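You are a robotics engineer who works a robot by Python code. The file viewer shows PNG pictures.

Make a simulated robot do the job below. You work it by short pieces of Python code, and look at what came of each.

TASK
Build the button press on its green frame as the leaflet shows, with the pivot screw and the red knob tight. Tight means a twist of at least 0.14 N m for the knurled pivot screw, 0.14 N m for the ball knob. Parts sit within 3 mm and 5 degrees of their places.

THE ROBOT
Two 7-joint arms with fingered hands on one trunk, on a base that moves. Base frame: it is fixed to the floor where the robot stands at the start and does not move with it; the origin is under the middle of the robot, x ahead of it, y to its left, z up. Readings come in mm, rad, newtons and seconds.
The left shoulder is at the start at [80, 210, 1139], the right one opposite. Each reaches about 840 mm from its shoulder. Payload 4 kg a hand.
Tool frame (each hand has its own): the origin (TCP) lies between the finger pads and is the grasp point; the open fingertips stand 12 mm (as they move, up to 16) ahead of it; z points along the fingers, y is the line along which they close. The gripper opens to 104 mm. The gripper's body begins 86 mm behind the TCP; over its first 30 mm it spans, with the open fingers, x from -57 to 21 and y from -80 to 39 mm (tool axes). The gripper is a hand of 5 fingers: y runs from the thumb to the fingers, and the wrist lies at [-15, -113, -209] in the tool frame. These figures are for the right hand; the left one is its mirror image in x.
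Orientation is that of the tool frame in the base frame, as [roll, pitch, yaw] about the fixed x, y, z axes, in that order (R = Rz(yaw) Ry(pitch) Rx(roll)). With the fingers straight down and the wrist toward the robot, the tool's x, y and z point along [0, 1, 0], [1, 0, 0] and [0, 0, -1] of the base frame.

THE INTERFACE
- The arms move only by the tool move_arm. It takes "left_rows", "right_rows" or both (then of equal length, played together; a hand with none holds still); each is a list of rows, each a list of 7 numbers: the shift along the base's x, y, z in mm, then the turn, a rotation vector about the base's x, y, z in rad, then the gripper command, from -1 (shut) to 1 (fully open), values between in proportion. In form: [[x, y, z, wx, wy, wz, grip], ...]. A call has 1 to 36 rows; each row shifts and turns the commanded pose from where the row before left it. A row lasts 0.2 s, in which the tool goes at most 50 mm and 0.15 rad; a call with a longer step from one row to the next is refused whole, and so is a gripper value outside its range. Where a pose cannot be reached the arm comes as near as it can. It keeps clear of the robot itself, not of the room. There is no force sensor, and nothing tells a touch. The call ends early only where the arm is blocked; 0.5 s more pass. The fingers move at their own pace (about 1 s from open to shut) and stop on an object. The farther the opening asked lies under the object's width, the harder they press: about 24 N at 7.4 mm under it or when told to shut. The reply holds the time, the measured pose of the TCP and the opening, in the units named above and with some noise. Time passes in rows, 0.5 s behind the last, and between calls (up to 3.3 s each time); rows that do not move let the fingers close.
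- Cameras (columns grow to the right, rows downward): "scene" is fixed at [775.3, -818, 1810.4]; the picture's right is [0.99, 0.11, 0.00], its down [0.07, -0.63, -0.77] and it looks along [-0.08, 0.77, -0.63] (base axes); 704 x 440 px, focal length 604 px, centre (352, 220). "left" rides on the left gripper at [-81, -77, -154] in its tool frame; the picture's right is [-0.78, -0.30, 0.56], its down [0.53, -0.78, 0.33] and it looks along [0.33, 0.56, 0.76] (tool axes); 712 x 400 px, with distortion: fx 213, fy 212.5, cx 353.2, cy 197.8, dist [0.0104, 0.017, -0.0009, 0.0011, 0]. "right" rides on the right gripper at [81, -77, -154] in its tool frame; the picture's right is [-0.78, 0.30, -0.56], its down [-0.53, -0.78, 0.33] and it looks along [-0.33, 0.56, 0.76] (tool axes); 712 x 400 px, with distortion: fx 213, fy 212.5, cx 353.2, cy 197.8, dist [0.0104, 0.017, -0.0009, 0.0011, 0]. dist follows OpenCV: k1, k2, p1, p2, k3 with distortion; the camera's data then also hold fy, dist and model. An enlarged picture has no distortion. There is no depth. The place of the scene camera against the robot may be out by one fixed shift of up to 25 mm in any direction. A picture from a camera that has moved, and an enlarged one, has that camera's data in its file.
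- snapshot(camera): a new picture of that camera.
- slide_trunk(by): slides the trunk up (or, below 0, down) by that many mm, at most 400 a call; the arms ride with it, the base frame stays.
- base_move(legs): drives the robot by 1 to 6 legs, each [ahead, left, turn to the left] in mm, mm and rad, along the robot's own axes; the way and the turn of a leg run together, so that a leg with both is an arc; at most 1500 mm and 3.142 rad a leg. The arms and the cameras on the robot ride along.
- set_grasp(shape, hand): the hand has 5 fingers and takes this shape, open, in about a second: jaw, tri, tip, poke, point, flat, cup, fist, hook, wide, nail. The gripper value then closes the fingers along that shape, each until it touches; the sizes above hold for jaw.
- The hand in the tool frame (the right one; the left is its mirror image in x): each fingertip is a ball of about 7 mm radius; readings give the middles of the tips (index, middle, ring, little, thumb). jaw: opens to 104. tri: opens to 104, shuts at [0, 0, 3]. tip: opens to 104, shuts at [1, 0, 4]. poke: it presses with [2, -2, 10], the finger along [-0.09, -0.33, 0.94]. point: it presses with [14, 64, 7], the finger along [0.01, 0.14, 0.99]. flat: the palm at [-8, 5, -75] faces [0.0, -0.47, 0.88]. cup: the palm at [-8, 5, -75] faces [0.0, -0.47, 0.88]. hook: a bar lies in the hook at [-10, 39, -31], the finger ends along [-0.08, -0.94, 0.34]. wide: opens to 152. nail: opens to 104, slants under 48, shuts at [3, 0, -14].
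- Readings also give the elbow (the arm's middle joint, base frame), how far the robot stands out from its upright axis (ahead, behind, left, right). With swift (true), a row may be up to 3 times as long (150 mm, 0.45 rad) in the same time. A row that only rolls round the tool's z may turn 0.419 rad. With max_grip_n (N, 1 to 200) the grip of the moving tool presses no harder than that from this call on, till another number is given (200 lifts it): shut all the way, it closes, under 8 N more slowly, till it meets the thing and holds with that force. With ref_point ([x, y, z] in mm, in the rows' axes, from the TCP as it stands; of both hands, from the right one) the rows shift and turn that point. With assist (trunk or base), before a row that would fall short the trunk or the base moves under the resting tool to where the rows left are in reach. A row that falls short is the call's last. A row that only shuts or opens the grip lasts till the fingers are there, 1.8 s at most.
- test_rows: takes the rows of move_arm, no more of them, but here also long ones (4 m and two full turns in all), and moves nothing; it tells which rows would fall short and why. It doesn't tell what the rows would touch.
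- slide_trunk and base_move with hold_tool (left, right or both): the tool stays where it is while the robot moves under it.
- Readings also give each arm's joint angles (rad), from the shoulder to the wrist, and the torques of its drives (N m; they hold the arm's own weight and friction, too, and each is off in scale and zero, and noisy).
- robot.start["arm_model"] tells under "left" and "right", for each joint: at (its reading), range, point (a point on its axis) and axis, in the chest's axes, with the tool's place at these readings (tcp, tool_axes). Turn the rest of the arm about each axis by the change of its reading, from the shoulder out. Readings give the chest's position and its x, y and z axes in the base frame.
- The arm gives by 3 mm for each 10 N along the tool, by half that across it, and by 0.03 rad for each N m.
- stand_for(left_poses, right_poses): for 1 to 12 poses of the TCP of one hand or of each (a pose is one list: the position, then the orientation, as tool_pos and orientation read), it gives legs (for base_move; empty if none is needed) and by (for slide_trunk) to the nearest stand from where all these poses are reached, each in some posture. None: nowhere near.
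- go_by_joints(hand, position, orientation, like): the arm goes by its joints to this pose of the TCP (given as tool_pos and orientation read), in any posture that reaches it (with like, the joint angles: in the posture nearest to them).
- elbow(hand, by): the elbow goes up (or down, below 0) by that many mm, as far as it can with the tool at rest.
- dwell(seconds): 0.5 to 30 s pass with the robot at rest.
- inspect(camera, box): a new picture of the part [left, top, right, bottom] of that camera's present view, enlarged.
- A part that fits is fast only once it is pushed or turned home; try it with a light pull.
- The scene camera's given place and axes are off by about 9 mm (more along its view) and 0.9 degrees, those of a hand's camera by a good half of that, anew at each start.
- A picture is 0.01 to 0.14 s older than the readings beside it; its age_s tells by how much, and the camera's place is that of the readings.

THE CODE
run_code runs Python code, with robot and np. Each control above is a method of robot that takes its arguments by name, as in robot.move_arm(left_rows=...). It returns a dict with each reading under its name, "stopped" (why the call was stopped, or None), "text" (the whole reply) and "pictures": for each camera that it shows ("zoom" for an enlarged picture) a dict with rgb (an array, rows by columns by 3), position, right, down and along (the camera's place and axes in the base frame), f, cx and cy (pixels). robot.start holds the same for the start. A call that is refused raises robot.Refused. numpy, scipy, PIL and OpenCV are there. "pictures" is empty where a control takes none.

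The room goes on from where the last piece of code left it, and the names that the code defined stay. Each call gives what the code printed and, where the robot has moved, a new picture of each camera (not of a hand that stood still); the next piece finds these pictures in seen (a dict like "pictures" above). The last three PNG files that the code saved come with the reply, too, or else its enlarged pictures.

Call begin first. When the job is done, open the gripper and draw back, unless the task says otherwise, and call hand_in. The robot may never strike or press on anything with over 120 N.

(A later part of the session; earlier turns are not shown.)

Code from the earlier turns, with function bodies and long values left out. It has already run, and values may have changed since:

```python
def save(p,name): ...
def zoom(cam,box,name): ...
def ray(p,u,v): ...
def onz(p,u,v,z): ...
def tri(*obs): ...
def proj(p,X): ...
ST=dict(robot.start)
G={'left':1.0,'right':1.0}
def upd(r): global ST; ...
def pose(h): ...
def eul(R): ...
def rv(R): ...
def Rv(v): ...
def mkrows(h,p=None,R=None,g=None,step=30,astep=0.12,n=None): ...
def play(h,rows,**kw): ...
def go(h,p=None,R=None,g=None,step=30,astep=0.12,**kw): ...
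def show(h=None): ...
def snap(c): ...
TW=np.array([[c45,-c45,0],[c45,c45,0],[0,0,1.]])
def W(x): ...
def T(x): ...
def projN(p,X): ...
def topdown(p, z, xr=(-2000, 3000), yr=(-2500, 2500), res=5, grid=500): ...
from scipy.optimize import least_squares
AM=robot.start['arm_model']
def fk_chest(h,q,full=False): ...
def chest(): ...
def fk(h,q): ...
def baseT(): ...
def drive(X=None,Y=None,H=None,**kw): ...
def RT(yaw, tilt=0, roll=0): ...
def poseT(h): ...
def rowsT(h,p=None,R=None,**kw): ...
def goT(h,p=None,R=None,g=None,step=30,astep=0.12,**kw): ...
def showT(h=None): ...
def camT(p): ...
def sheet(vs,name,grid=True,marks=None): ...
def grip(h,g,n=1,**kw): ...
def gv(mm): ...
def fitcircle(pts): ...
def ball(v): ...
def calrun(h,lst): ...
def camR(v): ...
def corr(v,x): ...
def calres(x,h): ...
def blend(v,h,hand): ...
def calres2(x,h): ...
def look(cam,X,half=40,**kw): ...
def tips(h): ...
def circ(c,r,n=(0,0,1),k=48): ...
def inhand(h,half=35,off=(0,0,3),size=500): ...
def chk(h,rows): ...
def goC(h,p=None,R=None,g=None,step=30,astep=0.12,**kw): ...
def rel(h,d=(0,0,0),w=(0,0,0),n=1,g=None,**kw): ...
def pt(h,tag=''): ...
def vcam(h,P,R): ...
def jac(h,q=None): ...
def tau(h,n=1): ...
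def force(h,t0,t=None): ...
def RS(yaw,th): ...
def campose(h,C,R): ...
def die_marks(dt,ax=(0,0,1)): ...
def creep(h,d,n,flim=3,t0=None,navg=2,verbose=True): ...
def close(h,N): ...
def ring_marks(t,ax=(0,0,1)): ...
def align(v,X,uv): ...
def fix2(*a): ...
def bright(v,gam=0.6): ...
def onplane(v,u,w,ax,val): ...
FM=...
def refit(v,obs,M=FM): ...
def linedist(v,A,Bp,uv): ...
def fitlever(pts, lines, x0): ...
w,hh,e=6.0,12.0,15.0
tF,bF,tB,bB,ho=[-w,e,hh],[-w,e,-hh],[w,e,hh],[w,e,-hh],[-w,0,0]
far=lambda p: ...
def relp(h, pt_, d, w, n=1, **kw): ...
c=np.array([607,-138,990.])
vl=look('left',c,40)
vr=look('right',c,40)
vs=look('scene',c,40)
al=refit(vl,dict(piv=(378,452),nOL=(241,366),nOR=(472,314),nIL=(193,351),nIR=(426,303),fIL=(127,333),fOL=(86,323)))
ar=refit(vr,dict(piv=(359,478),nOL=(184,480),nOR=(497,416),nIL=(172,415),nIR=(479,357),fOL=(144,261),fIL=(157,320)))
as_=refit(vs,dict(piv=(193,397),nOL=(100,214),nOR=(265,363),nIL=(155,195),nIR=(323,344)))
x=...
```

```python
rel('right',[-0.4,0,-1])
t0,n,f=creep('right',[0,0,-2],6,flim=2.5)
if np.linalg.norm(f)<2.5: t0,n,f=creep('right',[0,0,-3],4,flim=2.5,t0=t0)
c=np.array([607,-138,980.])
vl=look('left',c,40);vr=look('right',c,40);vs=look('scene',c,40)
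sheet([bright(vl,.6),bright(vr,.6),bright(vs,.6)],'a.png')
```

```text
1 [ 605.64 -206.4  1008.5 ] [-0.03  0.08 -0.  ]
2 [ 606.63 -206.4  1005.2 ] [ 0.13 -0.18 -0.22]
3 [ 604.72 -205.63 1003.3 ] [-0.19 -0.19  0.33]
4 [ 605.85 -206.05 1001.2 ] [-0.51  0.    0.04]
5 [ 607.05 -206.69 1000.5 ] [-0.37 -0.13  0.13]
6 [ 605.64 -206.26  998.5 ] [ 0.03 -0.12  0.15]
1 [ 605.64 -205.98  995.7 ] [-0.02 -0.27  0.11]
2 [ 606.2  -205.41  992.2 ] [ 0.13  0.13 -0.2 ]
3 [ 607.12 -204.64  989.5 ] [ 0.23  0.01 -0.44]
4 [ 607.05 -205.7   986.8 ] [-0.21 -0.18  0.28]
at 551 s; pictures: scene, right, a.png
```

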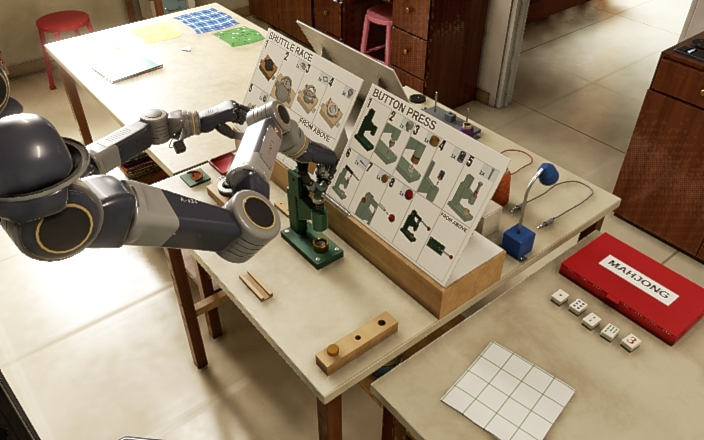

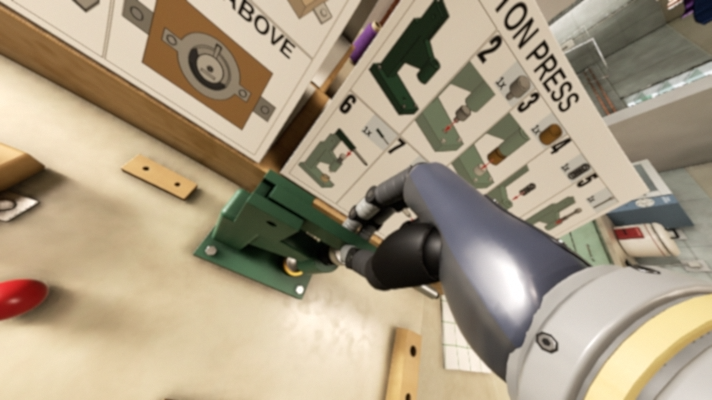

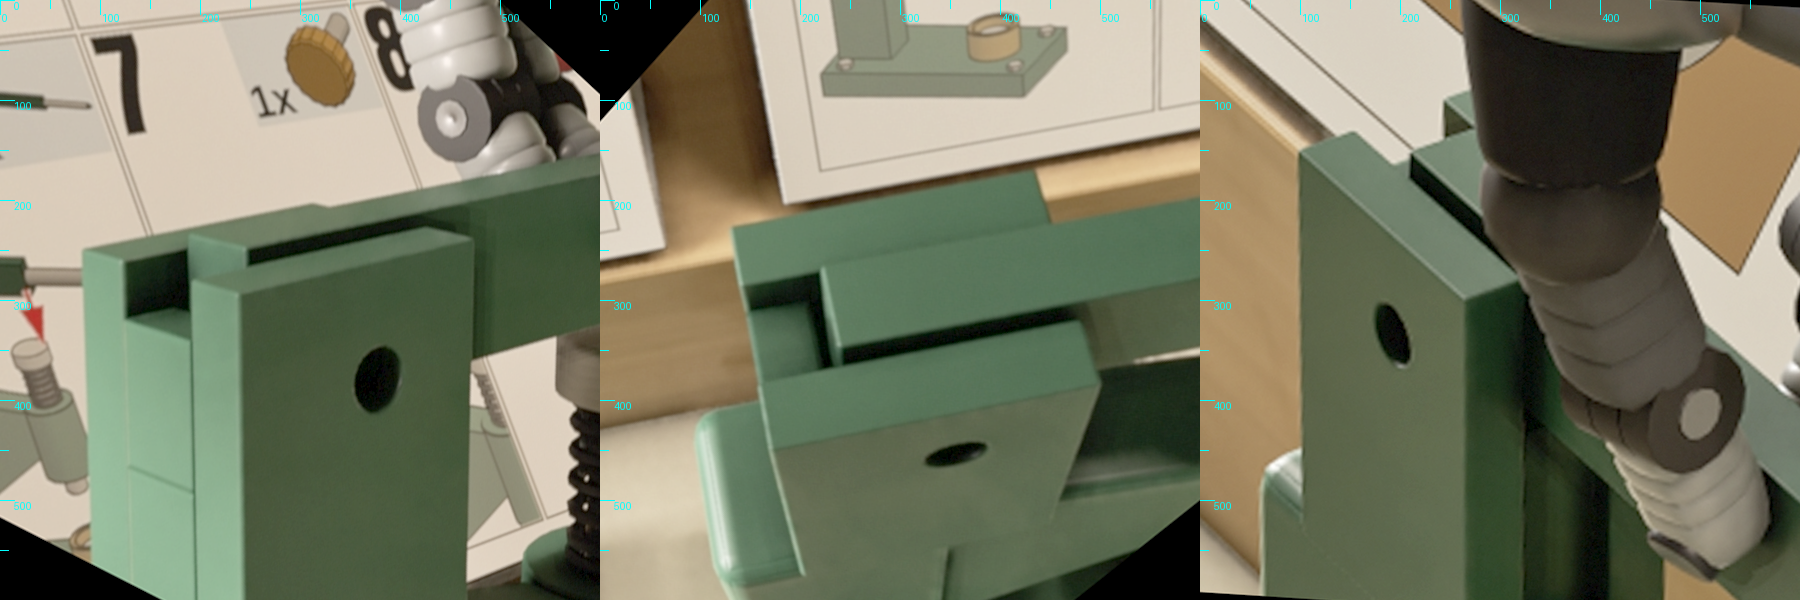

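```python
PV=np.array([590.9,-137,971.3])
Rl=RT(5,55);P=campose('left',[360,-137,971.3],Rl);print(P,proj(vcam('left',P,Rl),PV))
goC('left',[520,20,980],RT(-5,52),step=20);goC('left',P,Rl,step=20);showT()
vl=look('left',PV,25);print(vl['position']);sheet([bright(vl,.6)],'a.png')
```

```text
[522.2  -40.48 945.67] [435.9  146.42]
left T [522.62 -43.06 946.5 ] x [-0.09  1.    0.  ] y [0.57 0.05 0.82] z [ 0.82  0.07 -0.57] gap 11.9 
  q [1.175, -0.234, -0.981, 1.377, 2.793, -0.365, -3.005] elb [  -3.04  -94.12 1046.2 ] tau [-0.53, 0.11, -2.02, 7.16, -0.05, -1.49, -0.01]
right T [ 606.98 -205.91  986.5 ] x [ 0.01  1.   -0.01] y [ 1.   -0.01 -0.01] z [-0.01 -0.01 -1.  ] gap 6.9 
  q [-0.073, 1.042, -1.04, 0.89, 0.342, -1.18, 0.909] elb [ 296.14 -443.64 1176.7 ] tau [-0.4, 17.21, 3.33, 5.12, -0.79, 0.79, 0.12]
baseT [ -38.61 -234.19   -0.02] chest z 1339.3 t 554.8
[ 358.84 -139.27  970.31]
at 555 s; pictures: scene, left, a.png
```

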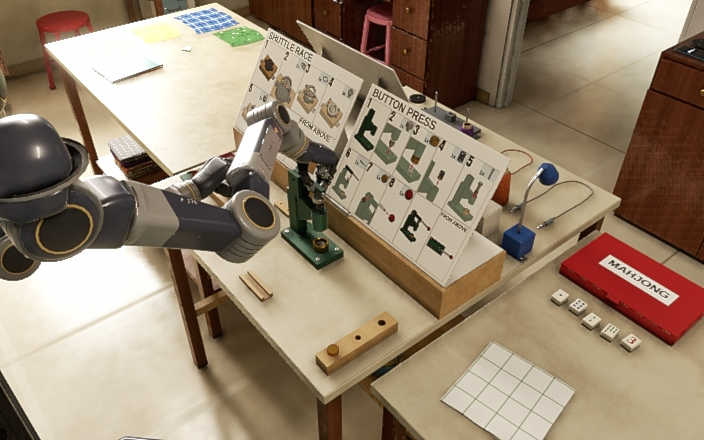

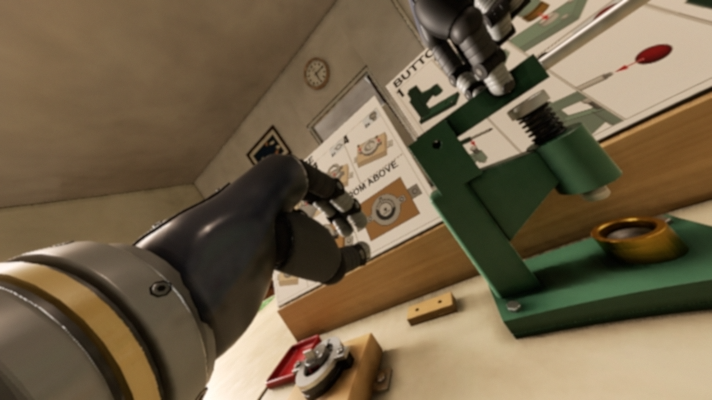

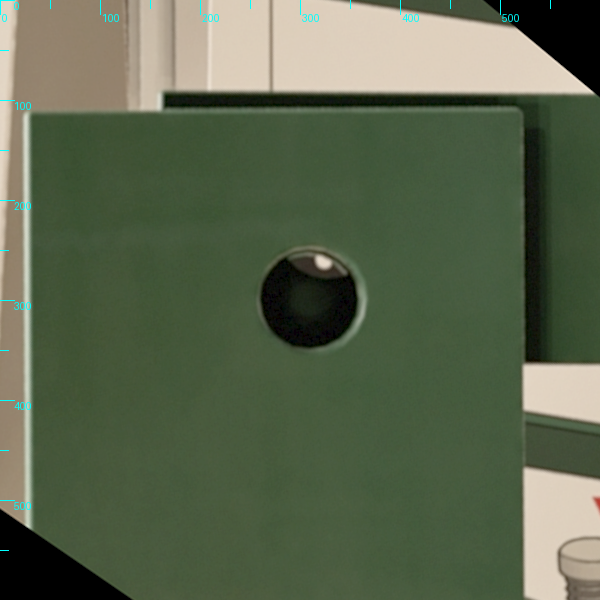

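```python
t0,n,f=creep('right',[0,0,-1.2],9,flim=2.2)
vl=look('left',PV,15);v2=look('left',[607,-185,965],55)
sheet([bright(vl,.5),bright(v2,.7)],'a.png')
```

```text
1 [ 606.06 -206.4   984.8 ] [-0.3  -0.17  0.38]
2 [ 606.98 -205.77  984.4 ] [-0.3  -0.12  0.31]
3 [ 605.07 -205.84  982.2 ] [-0.25 -0.03  0.16]
4 [ 605.78 -205.27  981.8 ] [-0.39 -0.04  0.  ]
5 [ 606.2  -206.12  980.8 ] [-0.4  -0.72  2.68]
at 561 s; pictures: scene, right, a.png
```

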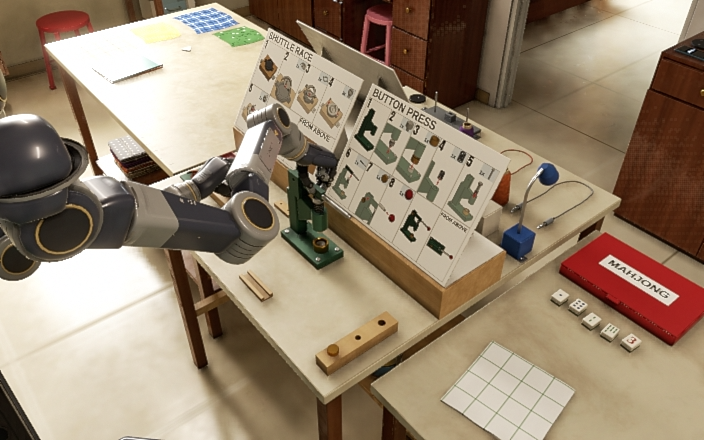

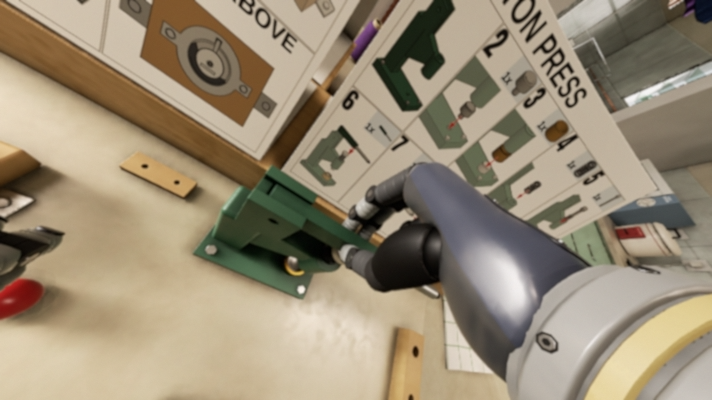

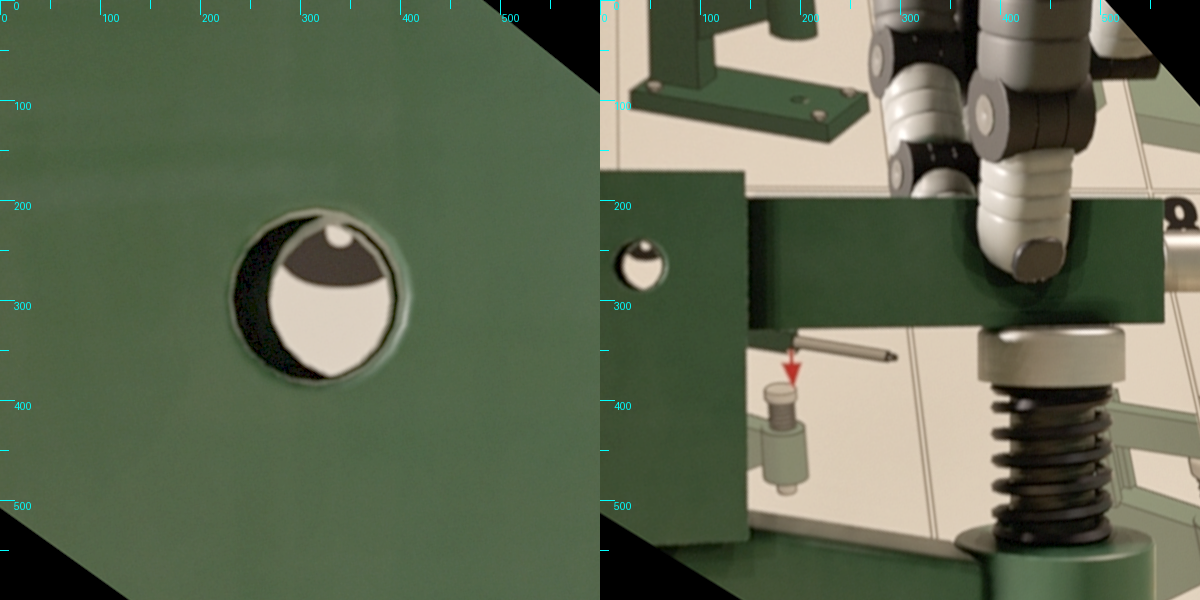

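```python
rel('right',[0,0,0.5]);rel('right',[0,1.5,0]);print(force('right',t0,tau('right',3)))
v1=look('left',PV,15)
sheet([bright(v1,.5)],'a.png')
```

```text
[-0.27 -1.05  2.96]
at 563 s; pictures: scene, a.png
```

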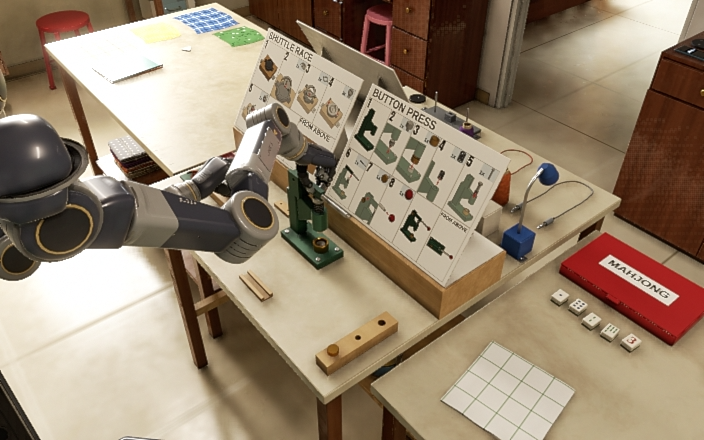

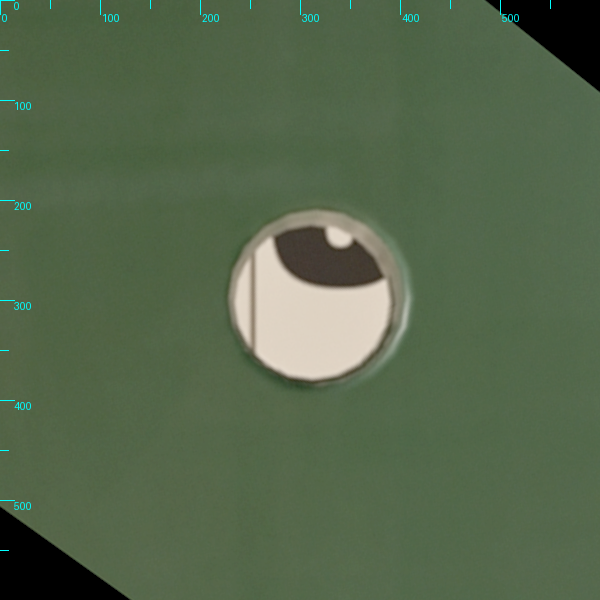

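```python
grip('right',-1,max_grip_n=4)
play('right',[[0,0,0,0,0,0,gv(m)] for m in(8,12,16,20,24,28)]);upd(robot.dwell(seconds=1));print(ST['right_finger_gap'])
v1=look('left',PV,15);v2=look('left',[607,-185,965],55)
sheet([bright(v1,.5),bright(v2,.7)],'a.png')
```

```text
26.4
at 567 s; pictures: scene, right, a.png
```

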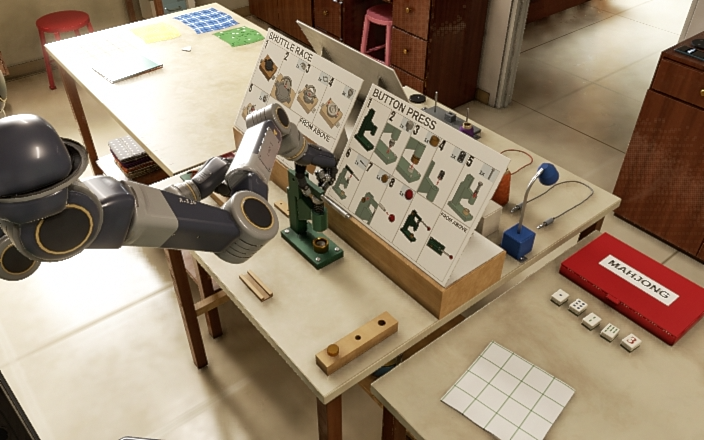

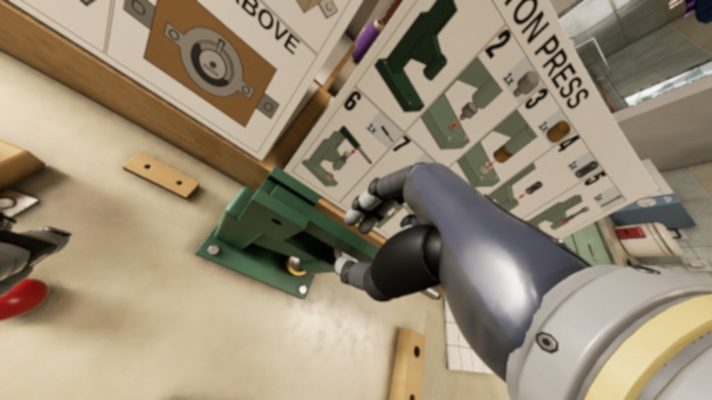

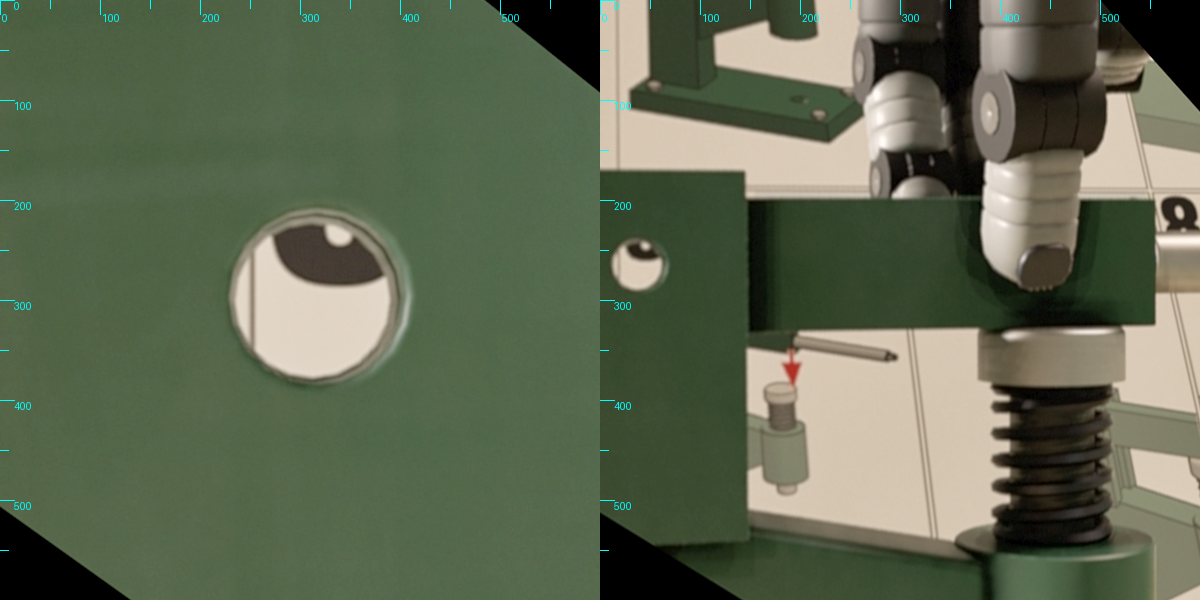

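```python
rel('right',[0,0,30],n=4);rel('right',[0,0,30],n=2)
v1=look('left',PV,15);sheet([bright(v1,.5)],'b.png')
goC('right',[470,-400,1030],RT(5,0),g=gv(44))
SC=np.array([429.8,-495,822.5])
goC('right',SC+[0,0,70],RT(10,0));goC('right',SC+[0,0,24],RT(10,0),step=15)
goC('left',[480,-60,960],RT(-20,45),step=20)
Rl=RT(-55,40);P=campose('left',[330,-180,960],Rl);print(P,proj(vcam('left',P,Rl),SC));goC('left',P,Rl,step=20);showT()
c=SC+[0,0,6]
vl=look('left',c,45);vr=look('right',c,45);vs=look('scene',c,45)
sheet([vl,vr,vs],'a.png',marks=tips('right'))
```

```text
[ 487.56 -262.03  891.25] [504.17 146.07]
left T [ 487.9  -262.05  891.  ] x [0.82 0.57 0.  ] y [ 0.44 -0.63  0.64] z [ 0.37 -0.52 -0.77] gap 11.9 
  q [0.131, 0.208, -0.354, 1.108, 1.588, -0.738, -1.712] elb [  81.53  -16.05 1041.1 ] tau [0.35, 6.85, -0.43, 7.18, 0.81, -0.25, -0.03]
right T [ 430.56 -494.76  848.5 ] x [-0.18  0.98 -0.  ] y [0.98 0.18 0.  ] z [ 0. -0. -1.] gap 41.2 
  q [1.573, 0.4, -1.688, 1.538, 0.466, -0.848, -0.117] elb [  20.93 -565.12 1061.6 ] tau [-0.55, 4.05, 2.2, 5.99, 0.15, 0.92, 0.09]
baseT [ -38.61 -234.19   -0.02] chest z 1338.2 t 579.3
at 579 s; pictures: scene, right, left, b.png, a.png
```

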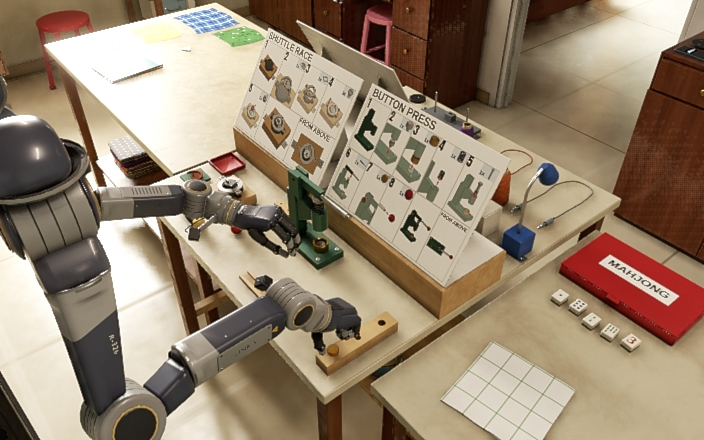

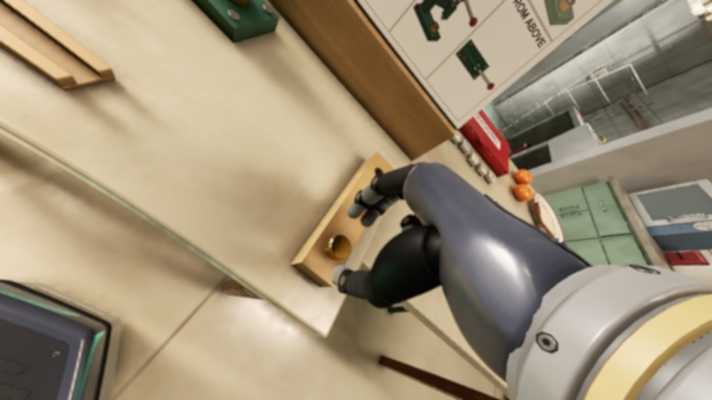

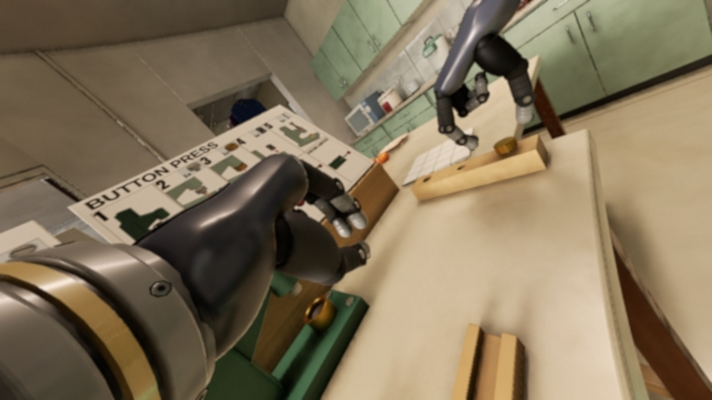

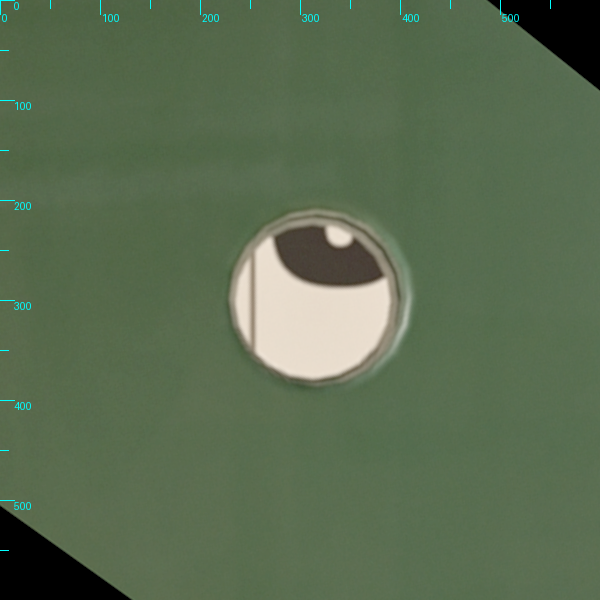

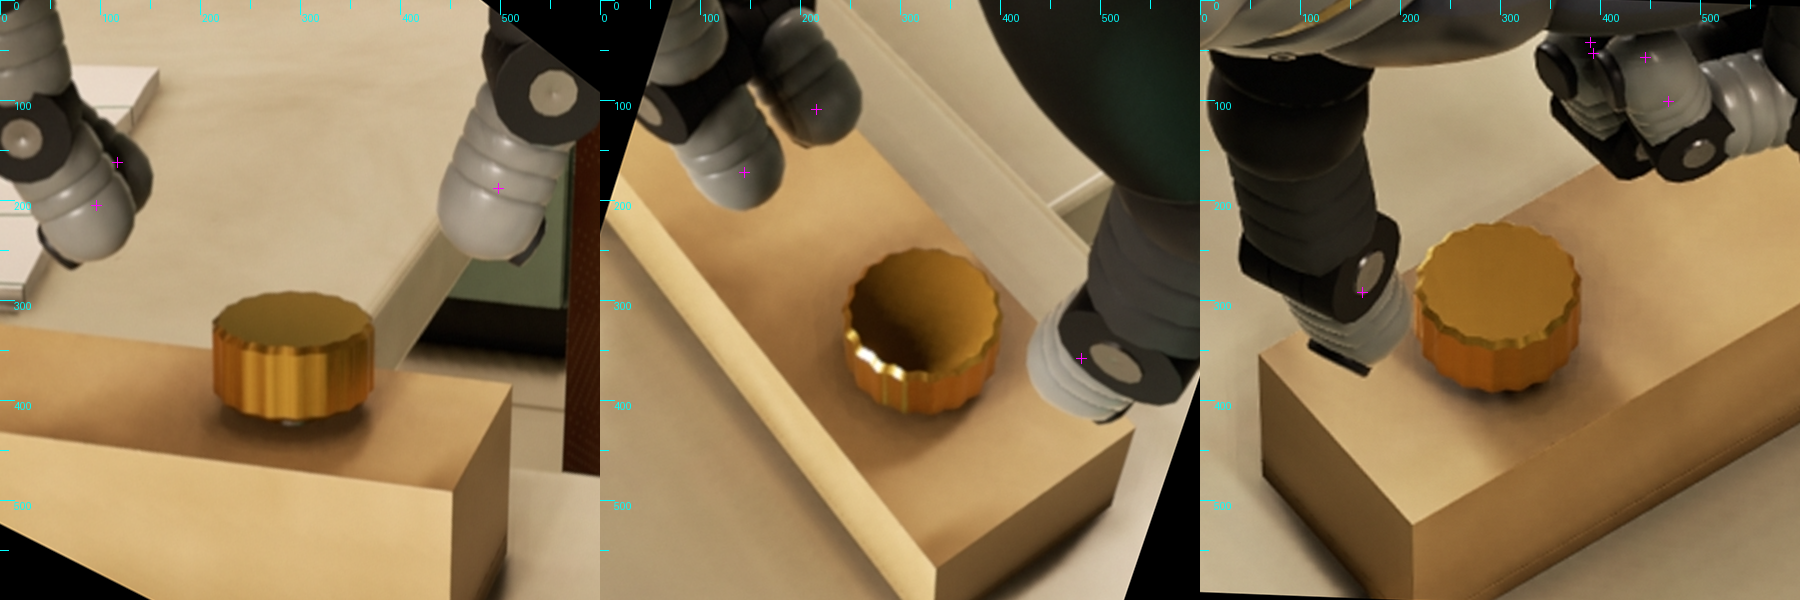

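```python
t=tri((vl,294,319),(vr,323,312),(vs,297,282));print(t)
al,ar,as_=align(vl,t[0],(294,319)),align(vr,t[0],(323,312)),align(vs,t[0],(297,282))
a=tri((al,88,216),(ar,140,167));m=tri((al,107,175),(ar,217,104));b=tri((al,490,211),(ar,481,364),(as_,158,319));print(a,m,b)
P,R=poseT('right');ft=np.array(ST['right_fingertips']);print(ft)
print([x[0]-R@f for x,f in((a,ft[0]),(m,ft[1]),(b,ft[4]))],P)
tcp=(np.array(b[0]-R@ft[4])*2+(a[0]-R@ft[0])+(m[0]-R@ft[1]))/4
d=t[0]-[0,0,4.5]-(tcp+R@[0,-1.5,3.4]);print(d)
rel('right',[d[0],d[1],d[2]+13],n=2);rel('right',[0,0,-13],n=3);pt('right')
c=t[0]-[0,0,3]
vl=look('left',c,40);vr=look('right',c,40);vs=look('scene',c,40)
sheet([vl,vr,vs],'a.png')
```

```text
(array([ 431.14, -495.94,  823.29]), array([0.85, 0.85, 1.46]))
(array([ 458.71, -482.03,  842.08]), array([0.48, 0.48])) (array([ 461.99, -498.41,  842.53]), array([0.18, 0.18])) (array([ 402.25, -501.17,  841.61]), array([0.34, 0.14, 0.35]))
[[  7.6  29.    5. ]
 [ -7.8  28.9   3.6]
 [-25.1  -7.1 -55. ]
 [-36.4  -7.8 -61.6]
 [ -0.4 -29.1   2.8]]
[array([ 431.54, -494.72,  847.02]), array([ 432.15, -495.93,  846.04]), array([ 430.79, -495.54,  844.49])] [ 430.56 -494.76  848.5 ]
[  1.29  -0.24 -23.31]
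 [ 433.6  -492.99  822.8 ] gap 41.2 tau [-0.4, 3.43, 2.24, 6.29, 0.12, 0.94, 0.04]
at 581 s; pictures: scene, right, a.png
```

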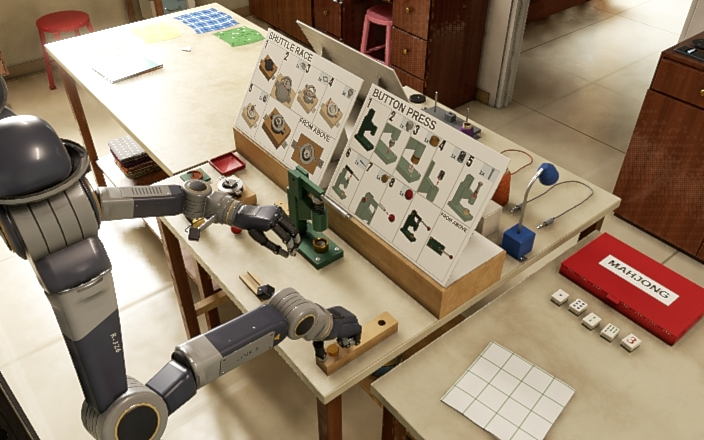

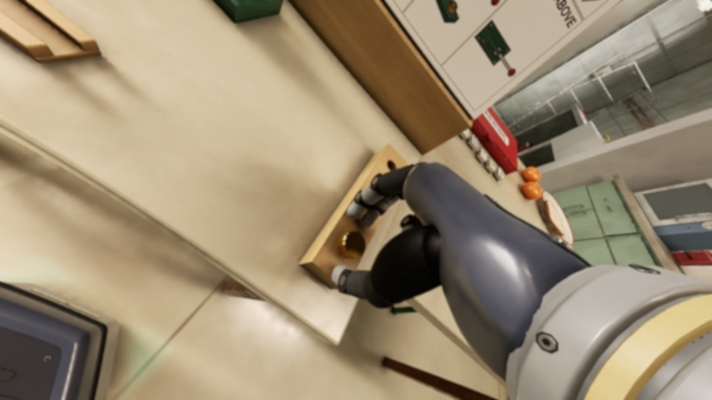

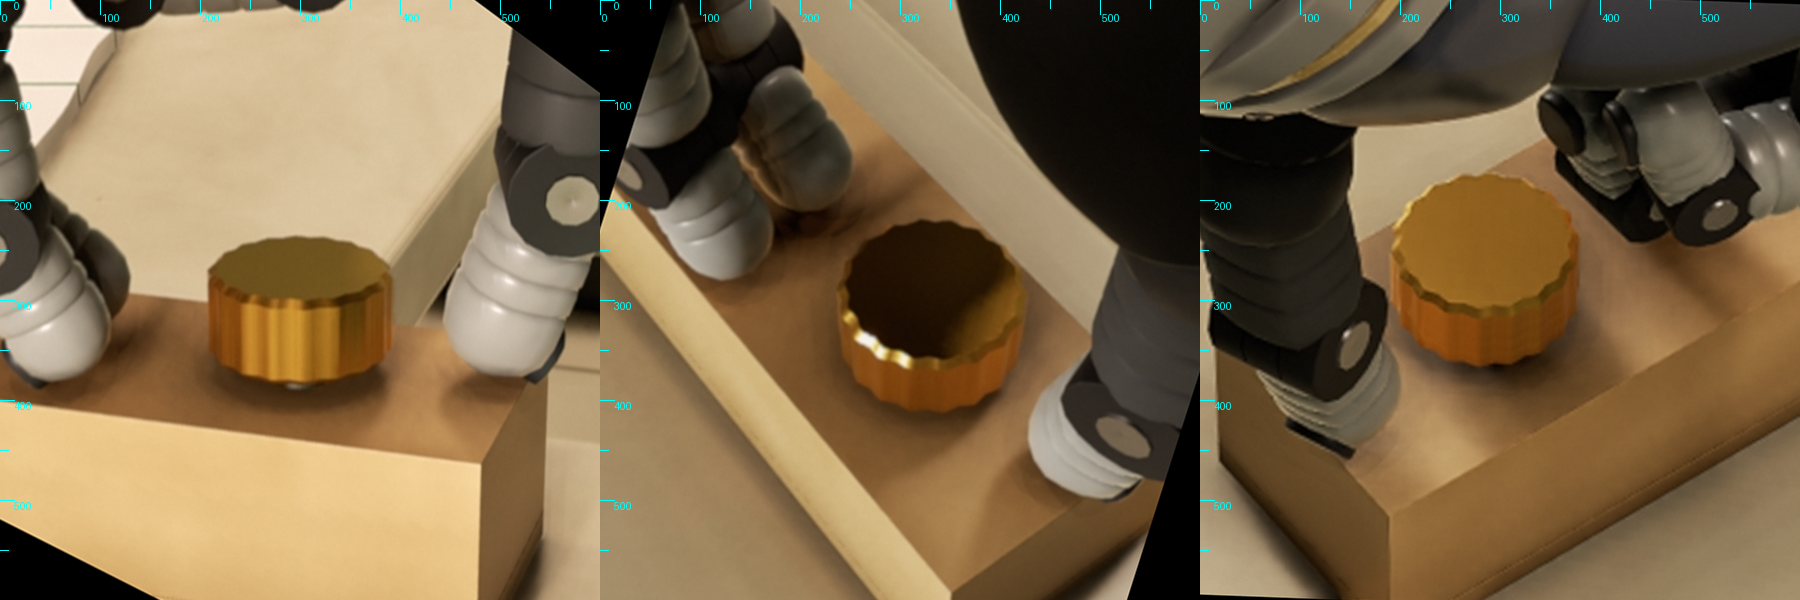

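```python
t=tri((vl,300,268),(vr,331,291),(vs,285,241));print(t)
al,ar,as_=align(vl,t[0],(300,268)),align(vr,t[0],(331,291)),align(vs,t[0],(285,241))
a=tri((al,57,328),(ar,124,232));m=tri((al,78,280),(ar,205,165));b=tri((al,502,321),(ar,489,441),(as_,140,393));print(a,m,b)
P,R=poseT('right')
tcp=(np.array(b[0]-R@ft[4])*2+(a[0]-R@ft[0])+(m[0]-R@ft[1]))/4
d=t[0]-[0,0,4.5]-(tcp+R@[0,-1.0,3.4]);print(d)
if np.linalg.norm(d)<4.5:
    rel('right',d);t0=tau('right',2);close('right',10);pt('right');print(force('right',t0,tau('right',2)))
    v1=look('left',c,40)
    for i in range(5):
        rel('right',[0,0,7],n=2);print(poseT('right')[0],force('right',t0),ST['right_finger_gap'])
    rel('right',[0,0,10],n=2)
    c2=c+[0,0,30]
    vl=look('left',c2,40);vs=look('scene',c2,40);vr=look('right',c2,40)
    sheet([v1],'b.png');sheet([vl,vr,vs],'a.png')
```

```text
(array([ 431.47, -495.39,  823.2 ]), array([0.44, 1.13, 1.57]))
(array([ 460.89, -481.1 ,  816.88]), array([0.28, 0.28])) (array([ 464.61, -497.94,  816.47]), array([0.16, 0.16])) (array([ 404.27, -500.25,  816.46]), array([0.81, 0.57, 0.3 ]))
[-1.09 -0.59  1.99]
gap 18.2 [[8.4, 13.9, 4.0], [-8.4, 15.4, 3.1], [-24.8, -4.4, -65.9], [-36.8, -5.5, -70.4], [1.4, -17.0, 2.8]]
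 [ 431.34 -494.83  825.4 ] gap 18.2 tau [-0.16, 3.87, 2.19, 6.46, 0.16, 0.94, 0.08]
[-0.27 -0.05 -0.2 ]
[ 431.69 -494.2   833.8 ] [ 0.3  -0.2  -0.76] 18.2
[ 434.02 -492.43  840.6 ] [-0.73  0.04  0.16] 17.9
[ 431.12 -492.92  848.9 ] [-0.14  0.03 -0.49] 17.5
[ 430.63 -493.42  854.6 ] [ 0.47 -0.11 -1.12] 17.5
[ 429.14 -494.62  861.  ] [-0.   -0.13 -0.53] 17.5
at 591 s; pictures: scene, right, b.png, a.png
```

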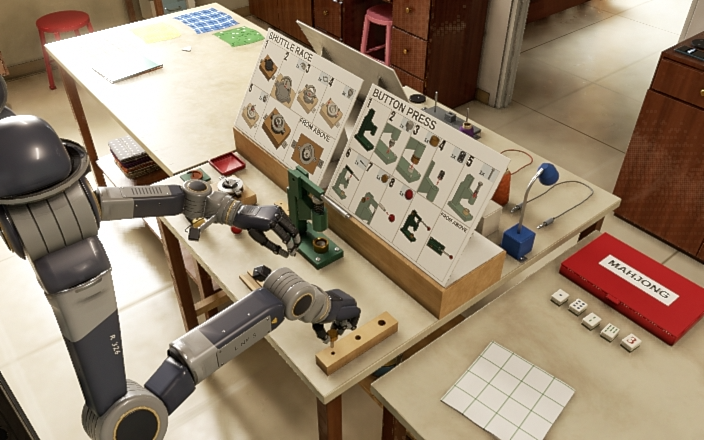

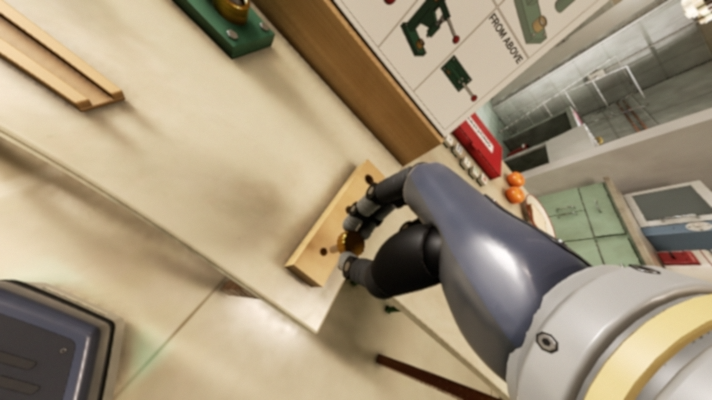

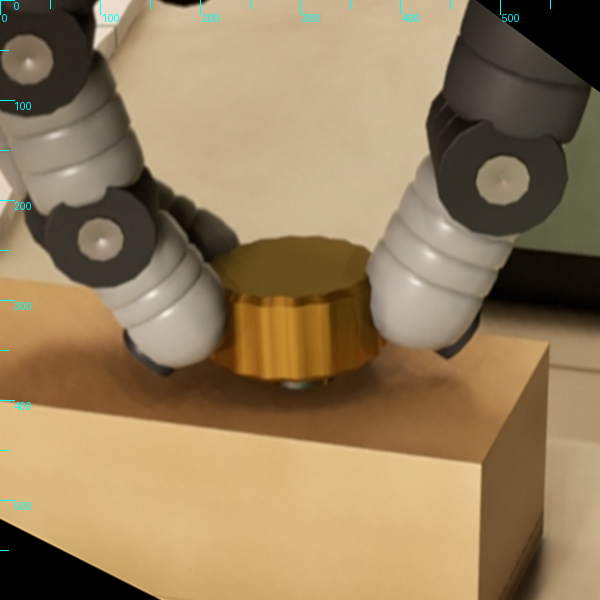

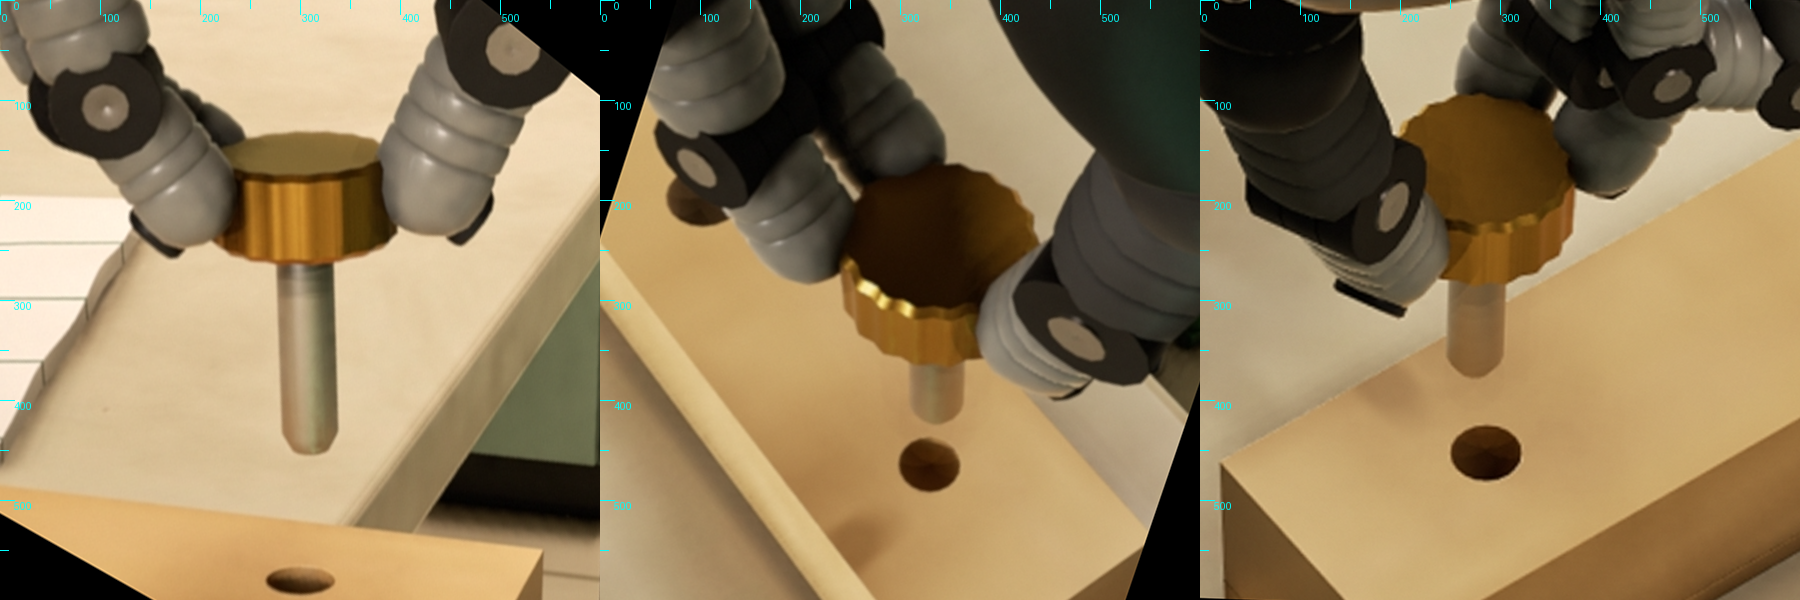

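```python
goC('left',[450,-80,980],RT(-20,35),step=25);goC('left',[430,0,1030],RT(-10,30))
goC('right',[430,-470,1000],RT(5,10))
drive(-40,85);upd(robot.slide_trunk(by=-85));showT()
rows=rowsT('right',[520,-137,971],RT(0,90,0));print(robot.test_rows(right_rows=rows)['text'][:600])
```

```text
baseT [-40.38  80.82  -0.19]
left T [429.5  314.66 945.8 ] x [ 0.18  0.98 -0.  ] y [ 0.85 -0.16  0.5 ] z [ 0.49 -0.09 -0.87] gap 11.9 
  q [0.449, -0.183, -0.066, 2.065, 0.667, -0.904, -0.705] elb [-26.94 260.99 962.8 ] tau [0.05, 1.91, -0.96, 6.61, 0.74, 1.07, -0.09]
right T [ 427.8  -153.87  915.7 ] x [-0.08  1.   -0.  ] y [0.98 0.07 0.17] z [ 0.17  0.01 -0.98] gap 17.7 
  q [1.618, 0.356, -1.635, 2.005, 0.309, -1.134, 0.094] elb [  10.68 -230.87  974.5 ] tau [0.15, 2.51, 1.55, 5.77, -0.09, 1.26, 0.05]
baseT [-40.38  81.11  -0.19] chest z 1253.8 t 600.0
every row is in reach
right fingertips at the last pose, as now bent (base frame): [[461.0, 279.0, 983.0], [473.0, 266.0, 984.0], [435.0, 206.0, 965.0], [441.0, 195.0, 964.0], [466.0, 273.0, 952.0]]
at 600 s; pictures: scene, right, left
```

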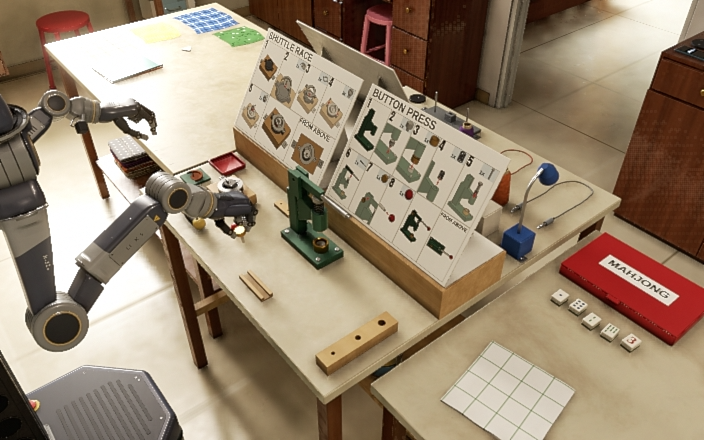

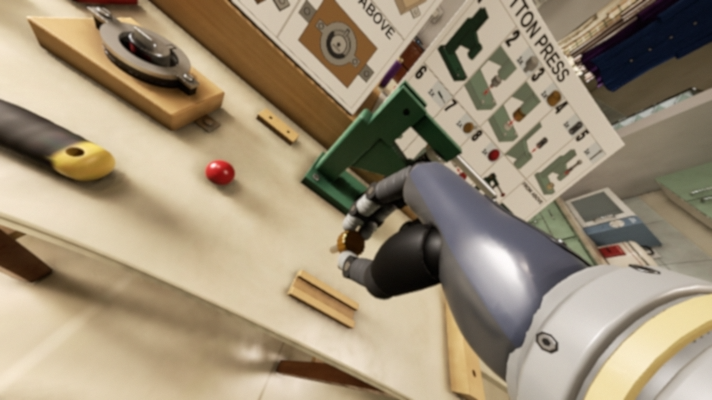

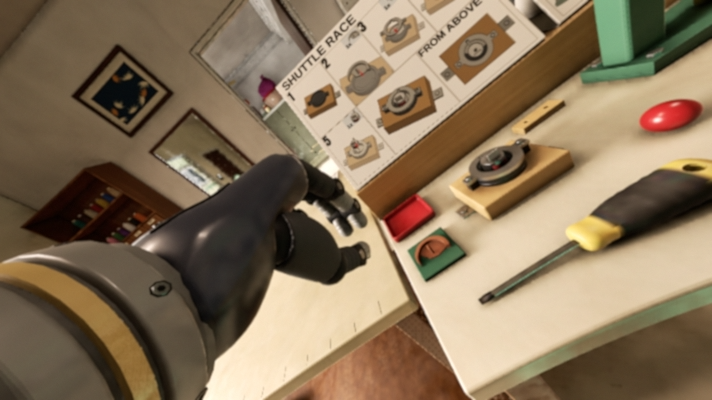

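```python
goC('right',[470,-137,1000],RT(0,50,0),step=20)
goC('right',[520,-137,971],RT(0,90,0),step=20);showT('right')
def rollrows(h,deg,adv=0,stepdeg=12,g=None,axis=None):
    z=pose(h)[1][:,2] if axis is None else W(axis)
    n=max(1,int(np.ceil(abs(deg)/stepdeg)))
    return [list(map(float,z*adv/n))+list(map(float,z*np.radians(deg)/n))+[float(G[h] if g is None else g)]]*n
for dg in(-180,180):
    print(dg,robot.test_rows(right_rows=rollrows('right',dg,0,8))['text'][:420])
```

```text
right T [ 519.02 -138.73  972.3 ] x [0. 1. 0.] y [-0.01 -0.    1.  ] z [ 1.   -0.    0.01] gap 18.5 
  q [1.201, 0.532, -1.95, 1.162, -2.171, -1.274, 2.723] elb [  75.66 -282.42  998.6 ] tau [-0.7, 5.73, 2.81, 5.69, -0.31, -0.98, 0.03]
baseT [-40.38  81.11  -0.19] chest z 1251.9 t 603.6
-180 every row is in reach
right fingertips at the last pose, as now bent (base frame): [[474.0, 268.0, 957.0], [462.0, 279.0, 957.0], [401.0, 242.0, 975.0], [390.0, 247.0, 976.0], [467.0, 272.0, 988.0]]
180 right hand would fall short: row 6, 7, 8, 9, 10, 11, 12, 13, 14, 16, 17, 18, 19 (row 6: joint 7 at its end (1 is at the shoulder); short by 1.0 mm and 0.052 rad; another posture of the arm reaches the last pose; with assist the robot looks for a place from which the rows are in reach)
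right fingertips at the last pose, as now bent (base frame): [[474.0, 268.0, 957.0], [462.0, 279.0, 957.0], [401.0, 242.0, 975.0], [39
at 604 s; pictures: scene, right
```

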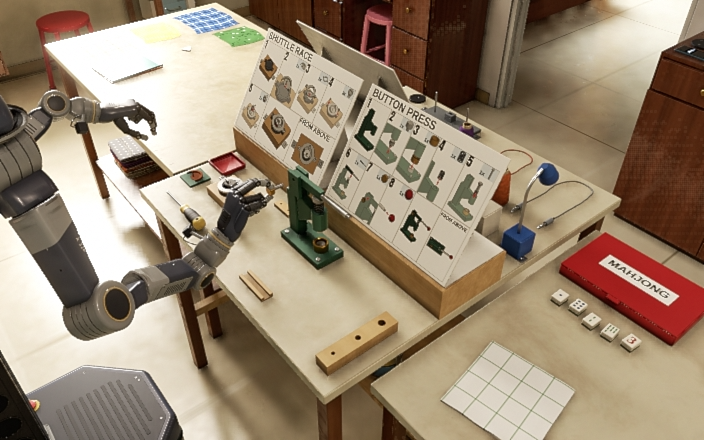

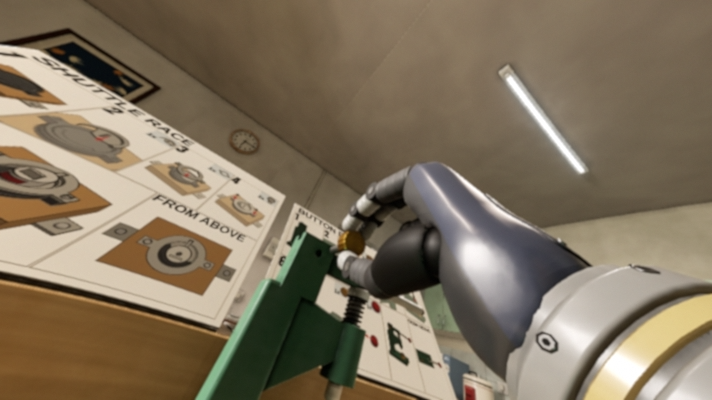

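```python
def ik(h,P,R,q0,wq=0.02):
    lo,hi=np.array(AM[h]['range']).T;Pw=W(P);Rw=TW@R
    def res(q):
        p,r=fk(h,q);return np.r_[(p-Pw)/100,rv(r@Rw.T)*2,wq*(q-q0)]
    o=least_squares(res,np.clip(q0,lo+1e-3,hi-1e-3),bounds=(lo,hi));return o.x,np.linalg.norm(o.fun[:6])
def ikpath(h,P,R,n=6,q=None,start=None):
    p0,R0=poseT(h) if start is None else start;q=np.array(ST[h+'_joint angles']) if q is None else q;w=rv(R@R0.T);e=0
    for i in range(1,n+1):
        q,ei=ik(h,p0+(np.array(P)-p0)*i/n,Rv(w*i/n)@R0,q);e=max(e,ei)
    return q,e
tg=np.array([580,-137,971.])
for C,yaw,tilt,roll in[((470,80,1020),-35,45,0),((480,100,1040),-45,45,0),((500,100,1080),-50,30,0),((480,90,1060),-40,40,-20),((480,90,1060),-40,40,20)]:
    R=RT(yaw,tilt,roll);P=campose('left',C,R);q,e=ikpath('left',P,R)
    print(C,yaw,tilt,roll,'TCP',P,'px',proj(vcam('left',P,R),tg),'q',q,round(e,3))
```

```text
(470, 80, 1020) -35 45 0 TCP [650.53  53.72 965.24] px [553.02  83.6 ] q [ 0.03  0.6  -0.42  1.08  1.14 -0.33 -0.92] 0.001
(480, 100, 1040) -45 45 0 TCP [653.23  42.77 985.24] px [524.86 120.25] q [-0.03  0.69 -0.26  0.98  1.34 -0.58 -1.19] 0.0
(500, 100, 1080) -50 30 0 TCP [654.9   43.   984.93] px [498.5  104.26] q [-0.04  0.86 -0.27  0.9   1.02 -0.82 -0.89] 0.0
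(480, 90, 1060) -40 40 -20 TCP [647.9   83.89 970.25] px [644.28 114.62] q [-0.    0.57 -0.31  1.19  0.58 -0.46 -0.19] 0.0
(480, 90, 1060) -40 40 20 TCP [ 647.18   16.17 1006.31] px [474.58 123.96] q [-0.05  0.8  -0.31  0.97  1.19 -0.73 -1.21] 0.0
at 604 s; pictures: none, as the robot has not moved
```

```python
R=RT(-45,45);P=campose('left',(480,100,1040),R)
goC('left',[520,180,1000],RT(-30,40));goC('left',P,R,step=20)
rel('right',[25,1.5,-1],n=3);showT()
c=np.array([578,-137,971.])
vl=look('left',c,40);vr=look('right',c,40);vs=look('scene',c,40)
sheet([bright(vl,.7),bright(vr,.7),bright(vs,.7)],'a.png')
```

```text
left T [652.52  45.11 984.9 ] x [0.71 0.7  0.  ] y [ 0.49 -0.5   0.71] z [ 0.5 -0.5 -0.7] gap 11.9 
  q [0.007, 0.67, -0.311, 1.014, 1.37, -0.571, -1.196] elb [ 211.42  300.38 1005.4 ] tau [0.11, 12.27, 0.41, 7.46, 0.59, 0.36, 0.07]
right T [ 546.03 -137.6   972.9 ] x [0. 1. 0.] y [-0.01 -0.    1.  ] z [ 1.   -0.    0.01] gap 17.1 
  q [1.049, 0.548, -1.824, 1.08, -2.138, -1.271, 2.74] elb [ 102.88 -275.98  999.5 ] tau [-0.69, 6.96, 3.0, 5.36, -0.27, -0.98, 0.04]
baseT [-40.38  81.11  -0.19] chest z 1252.3 t 609.1
at 609 s; pictures: scene, right, left, a.png
```

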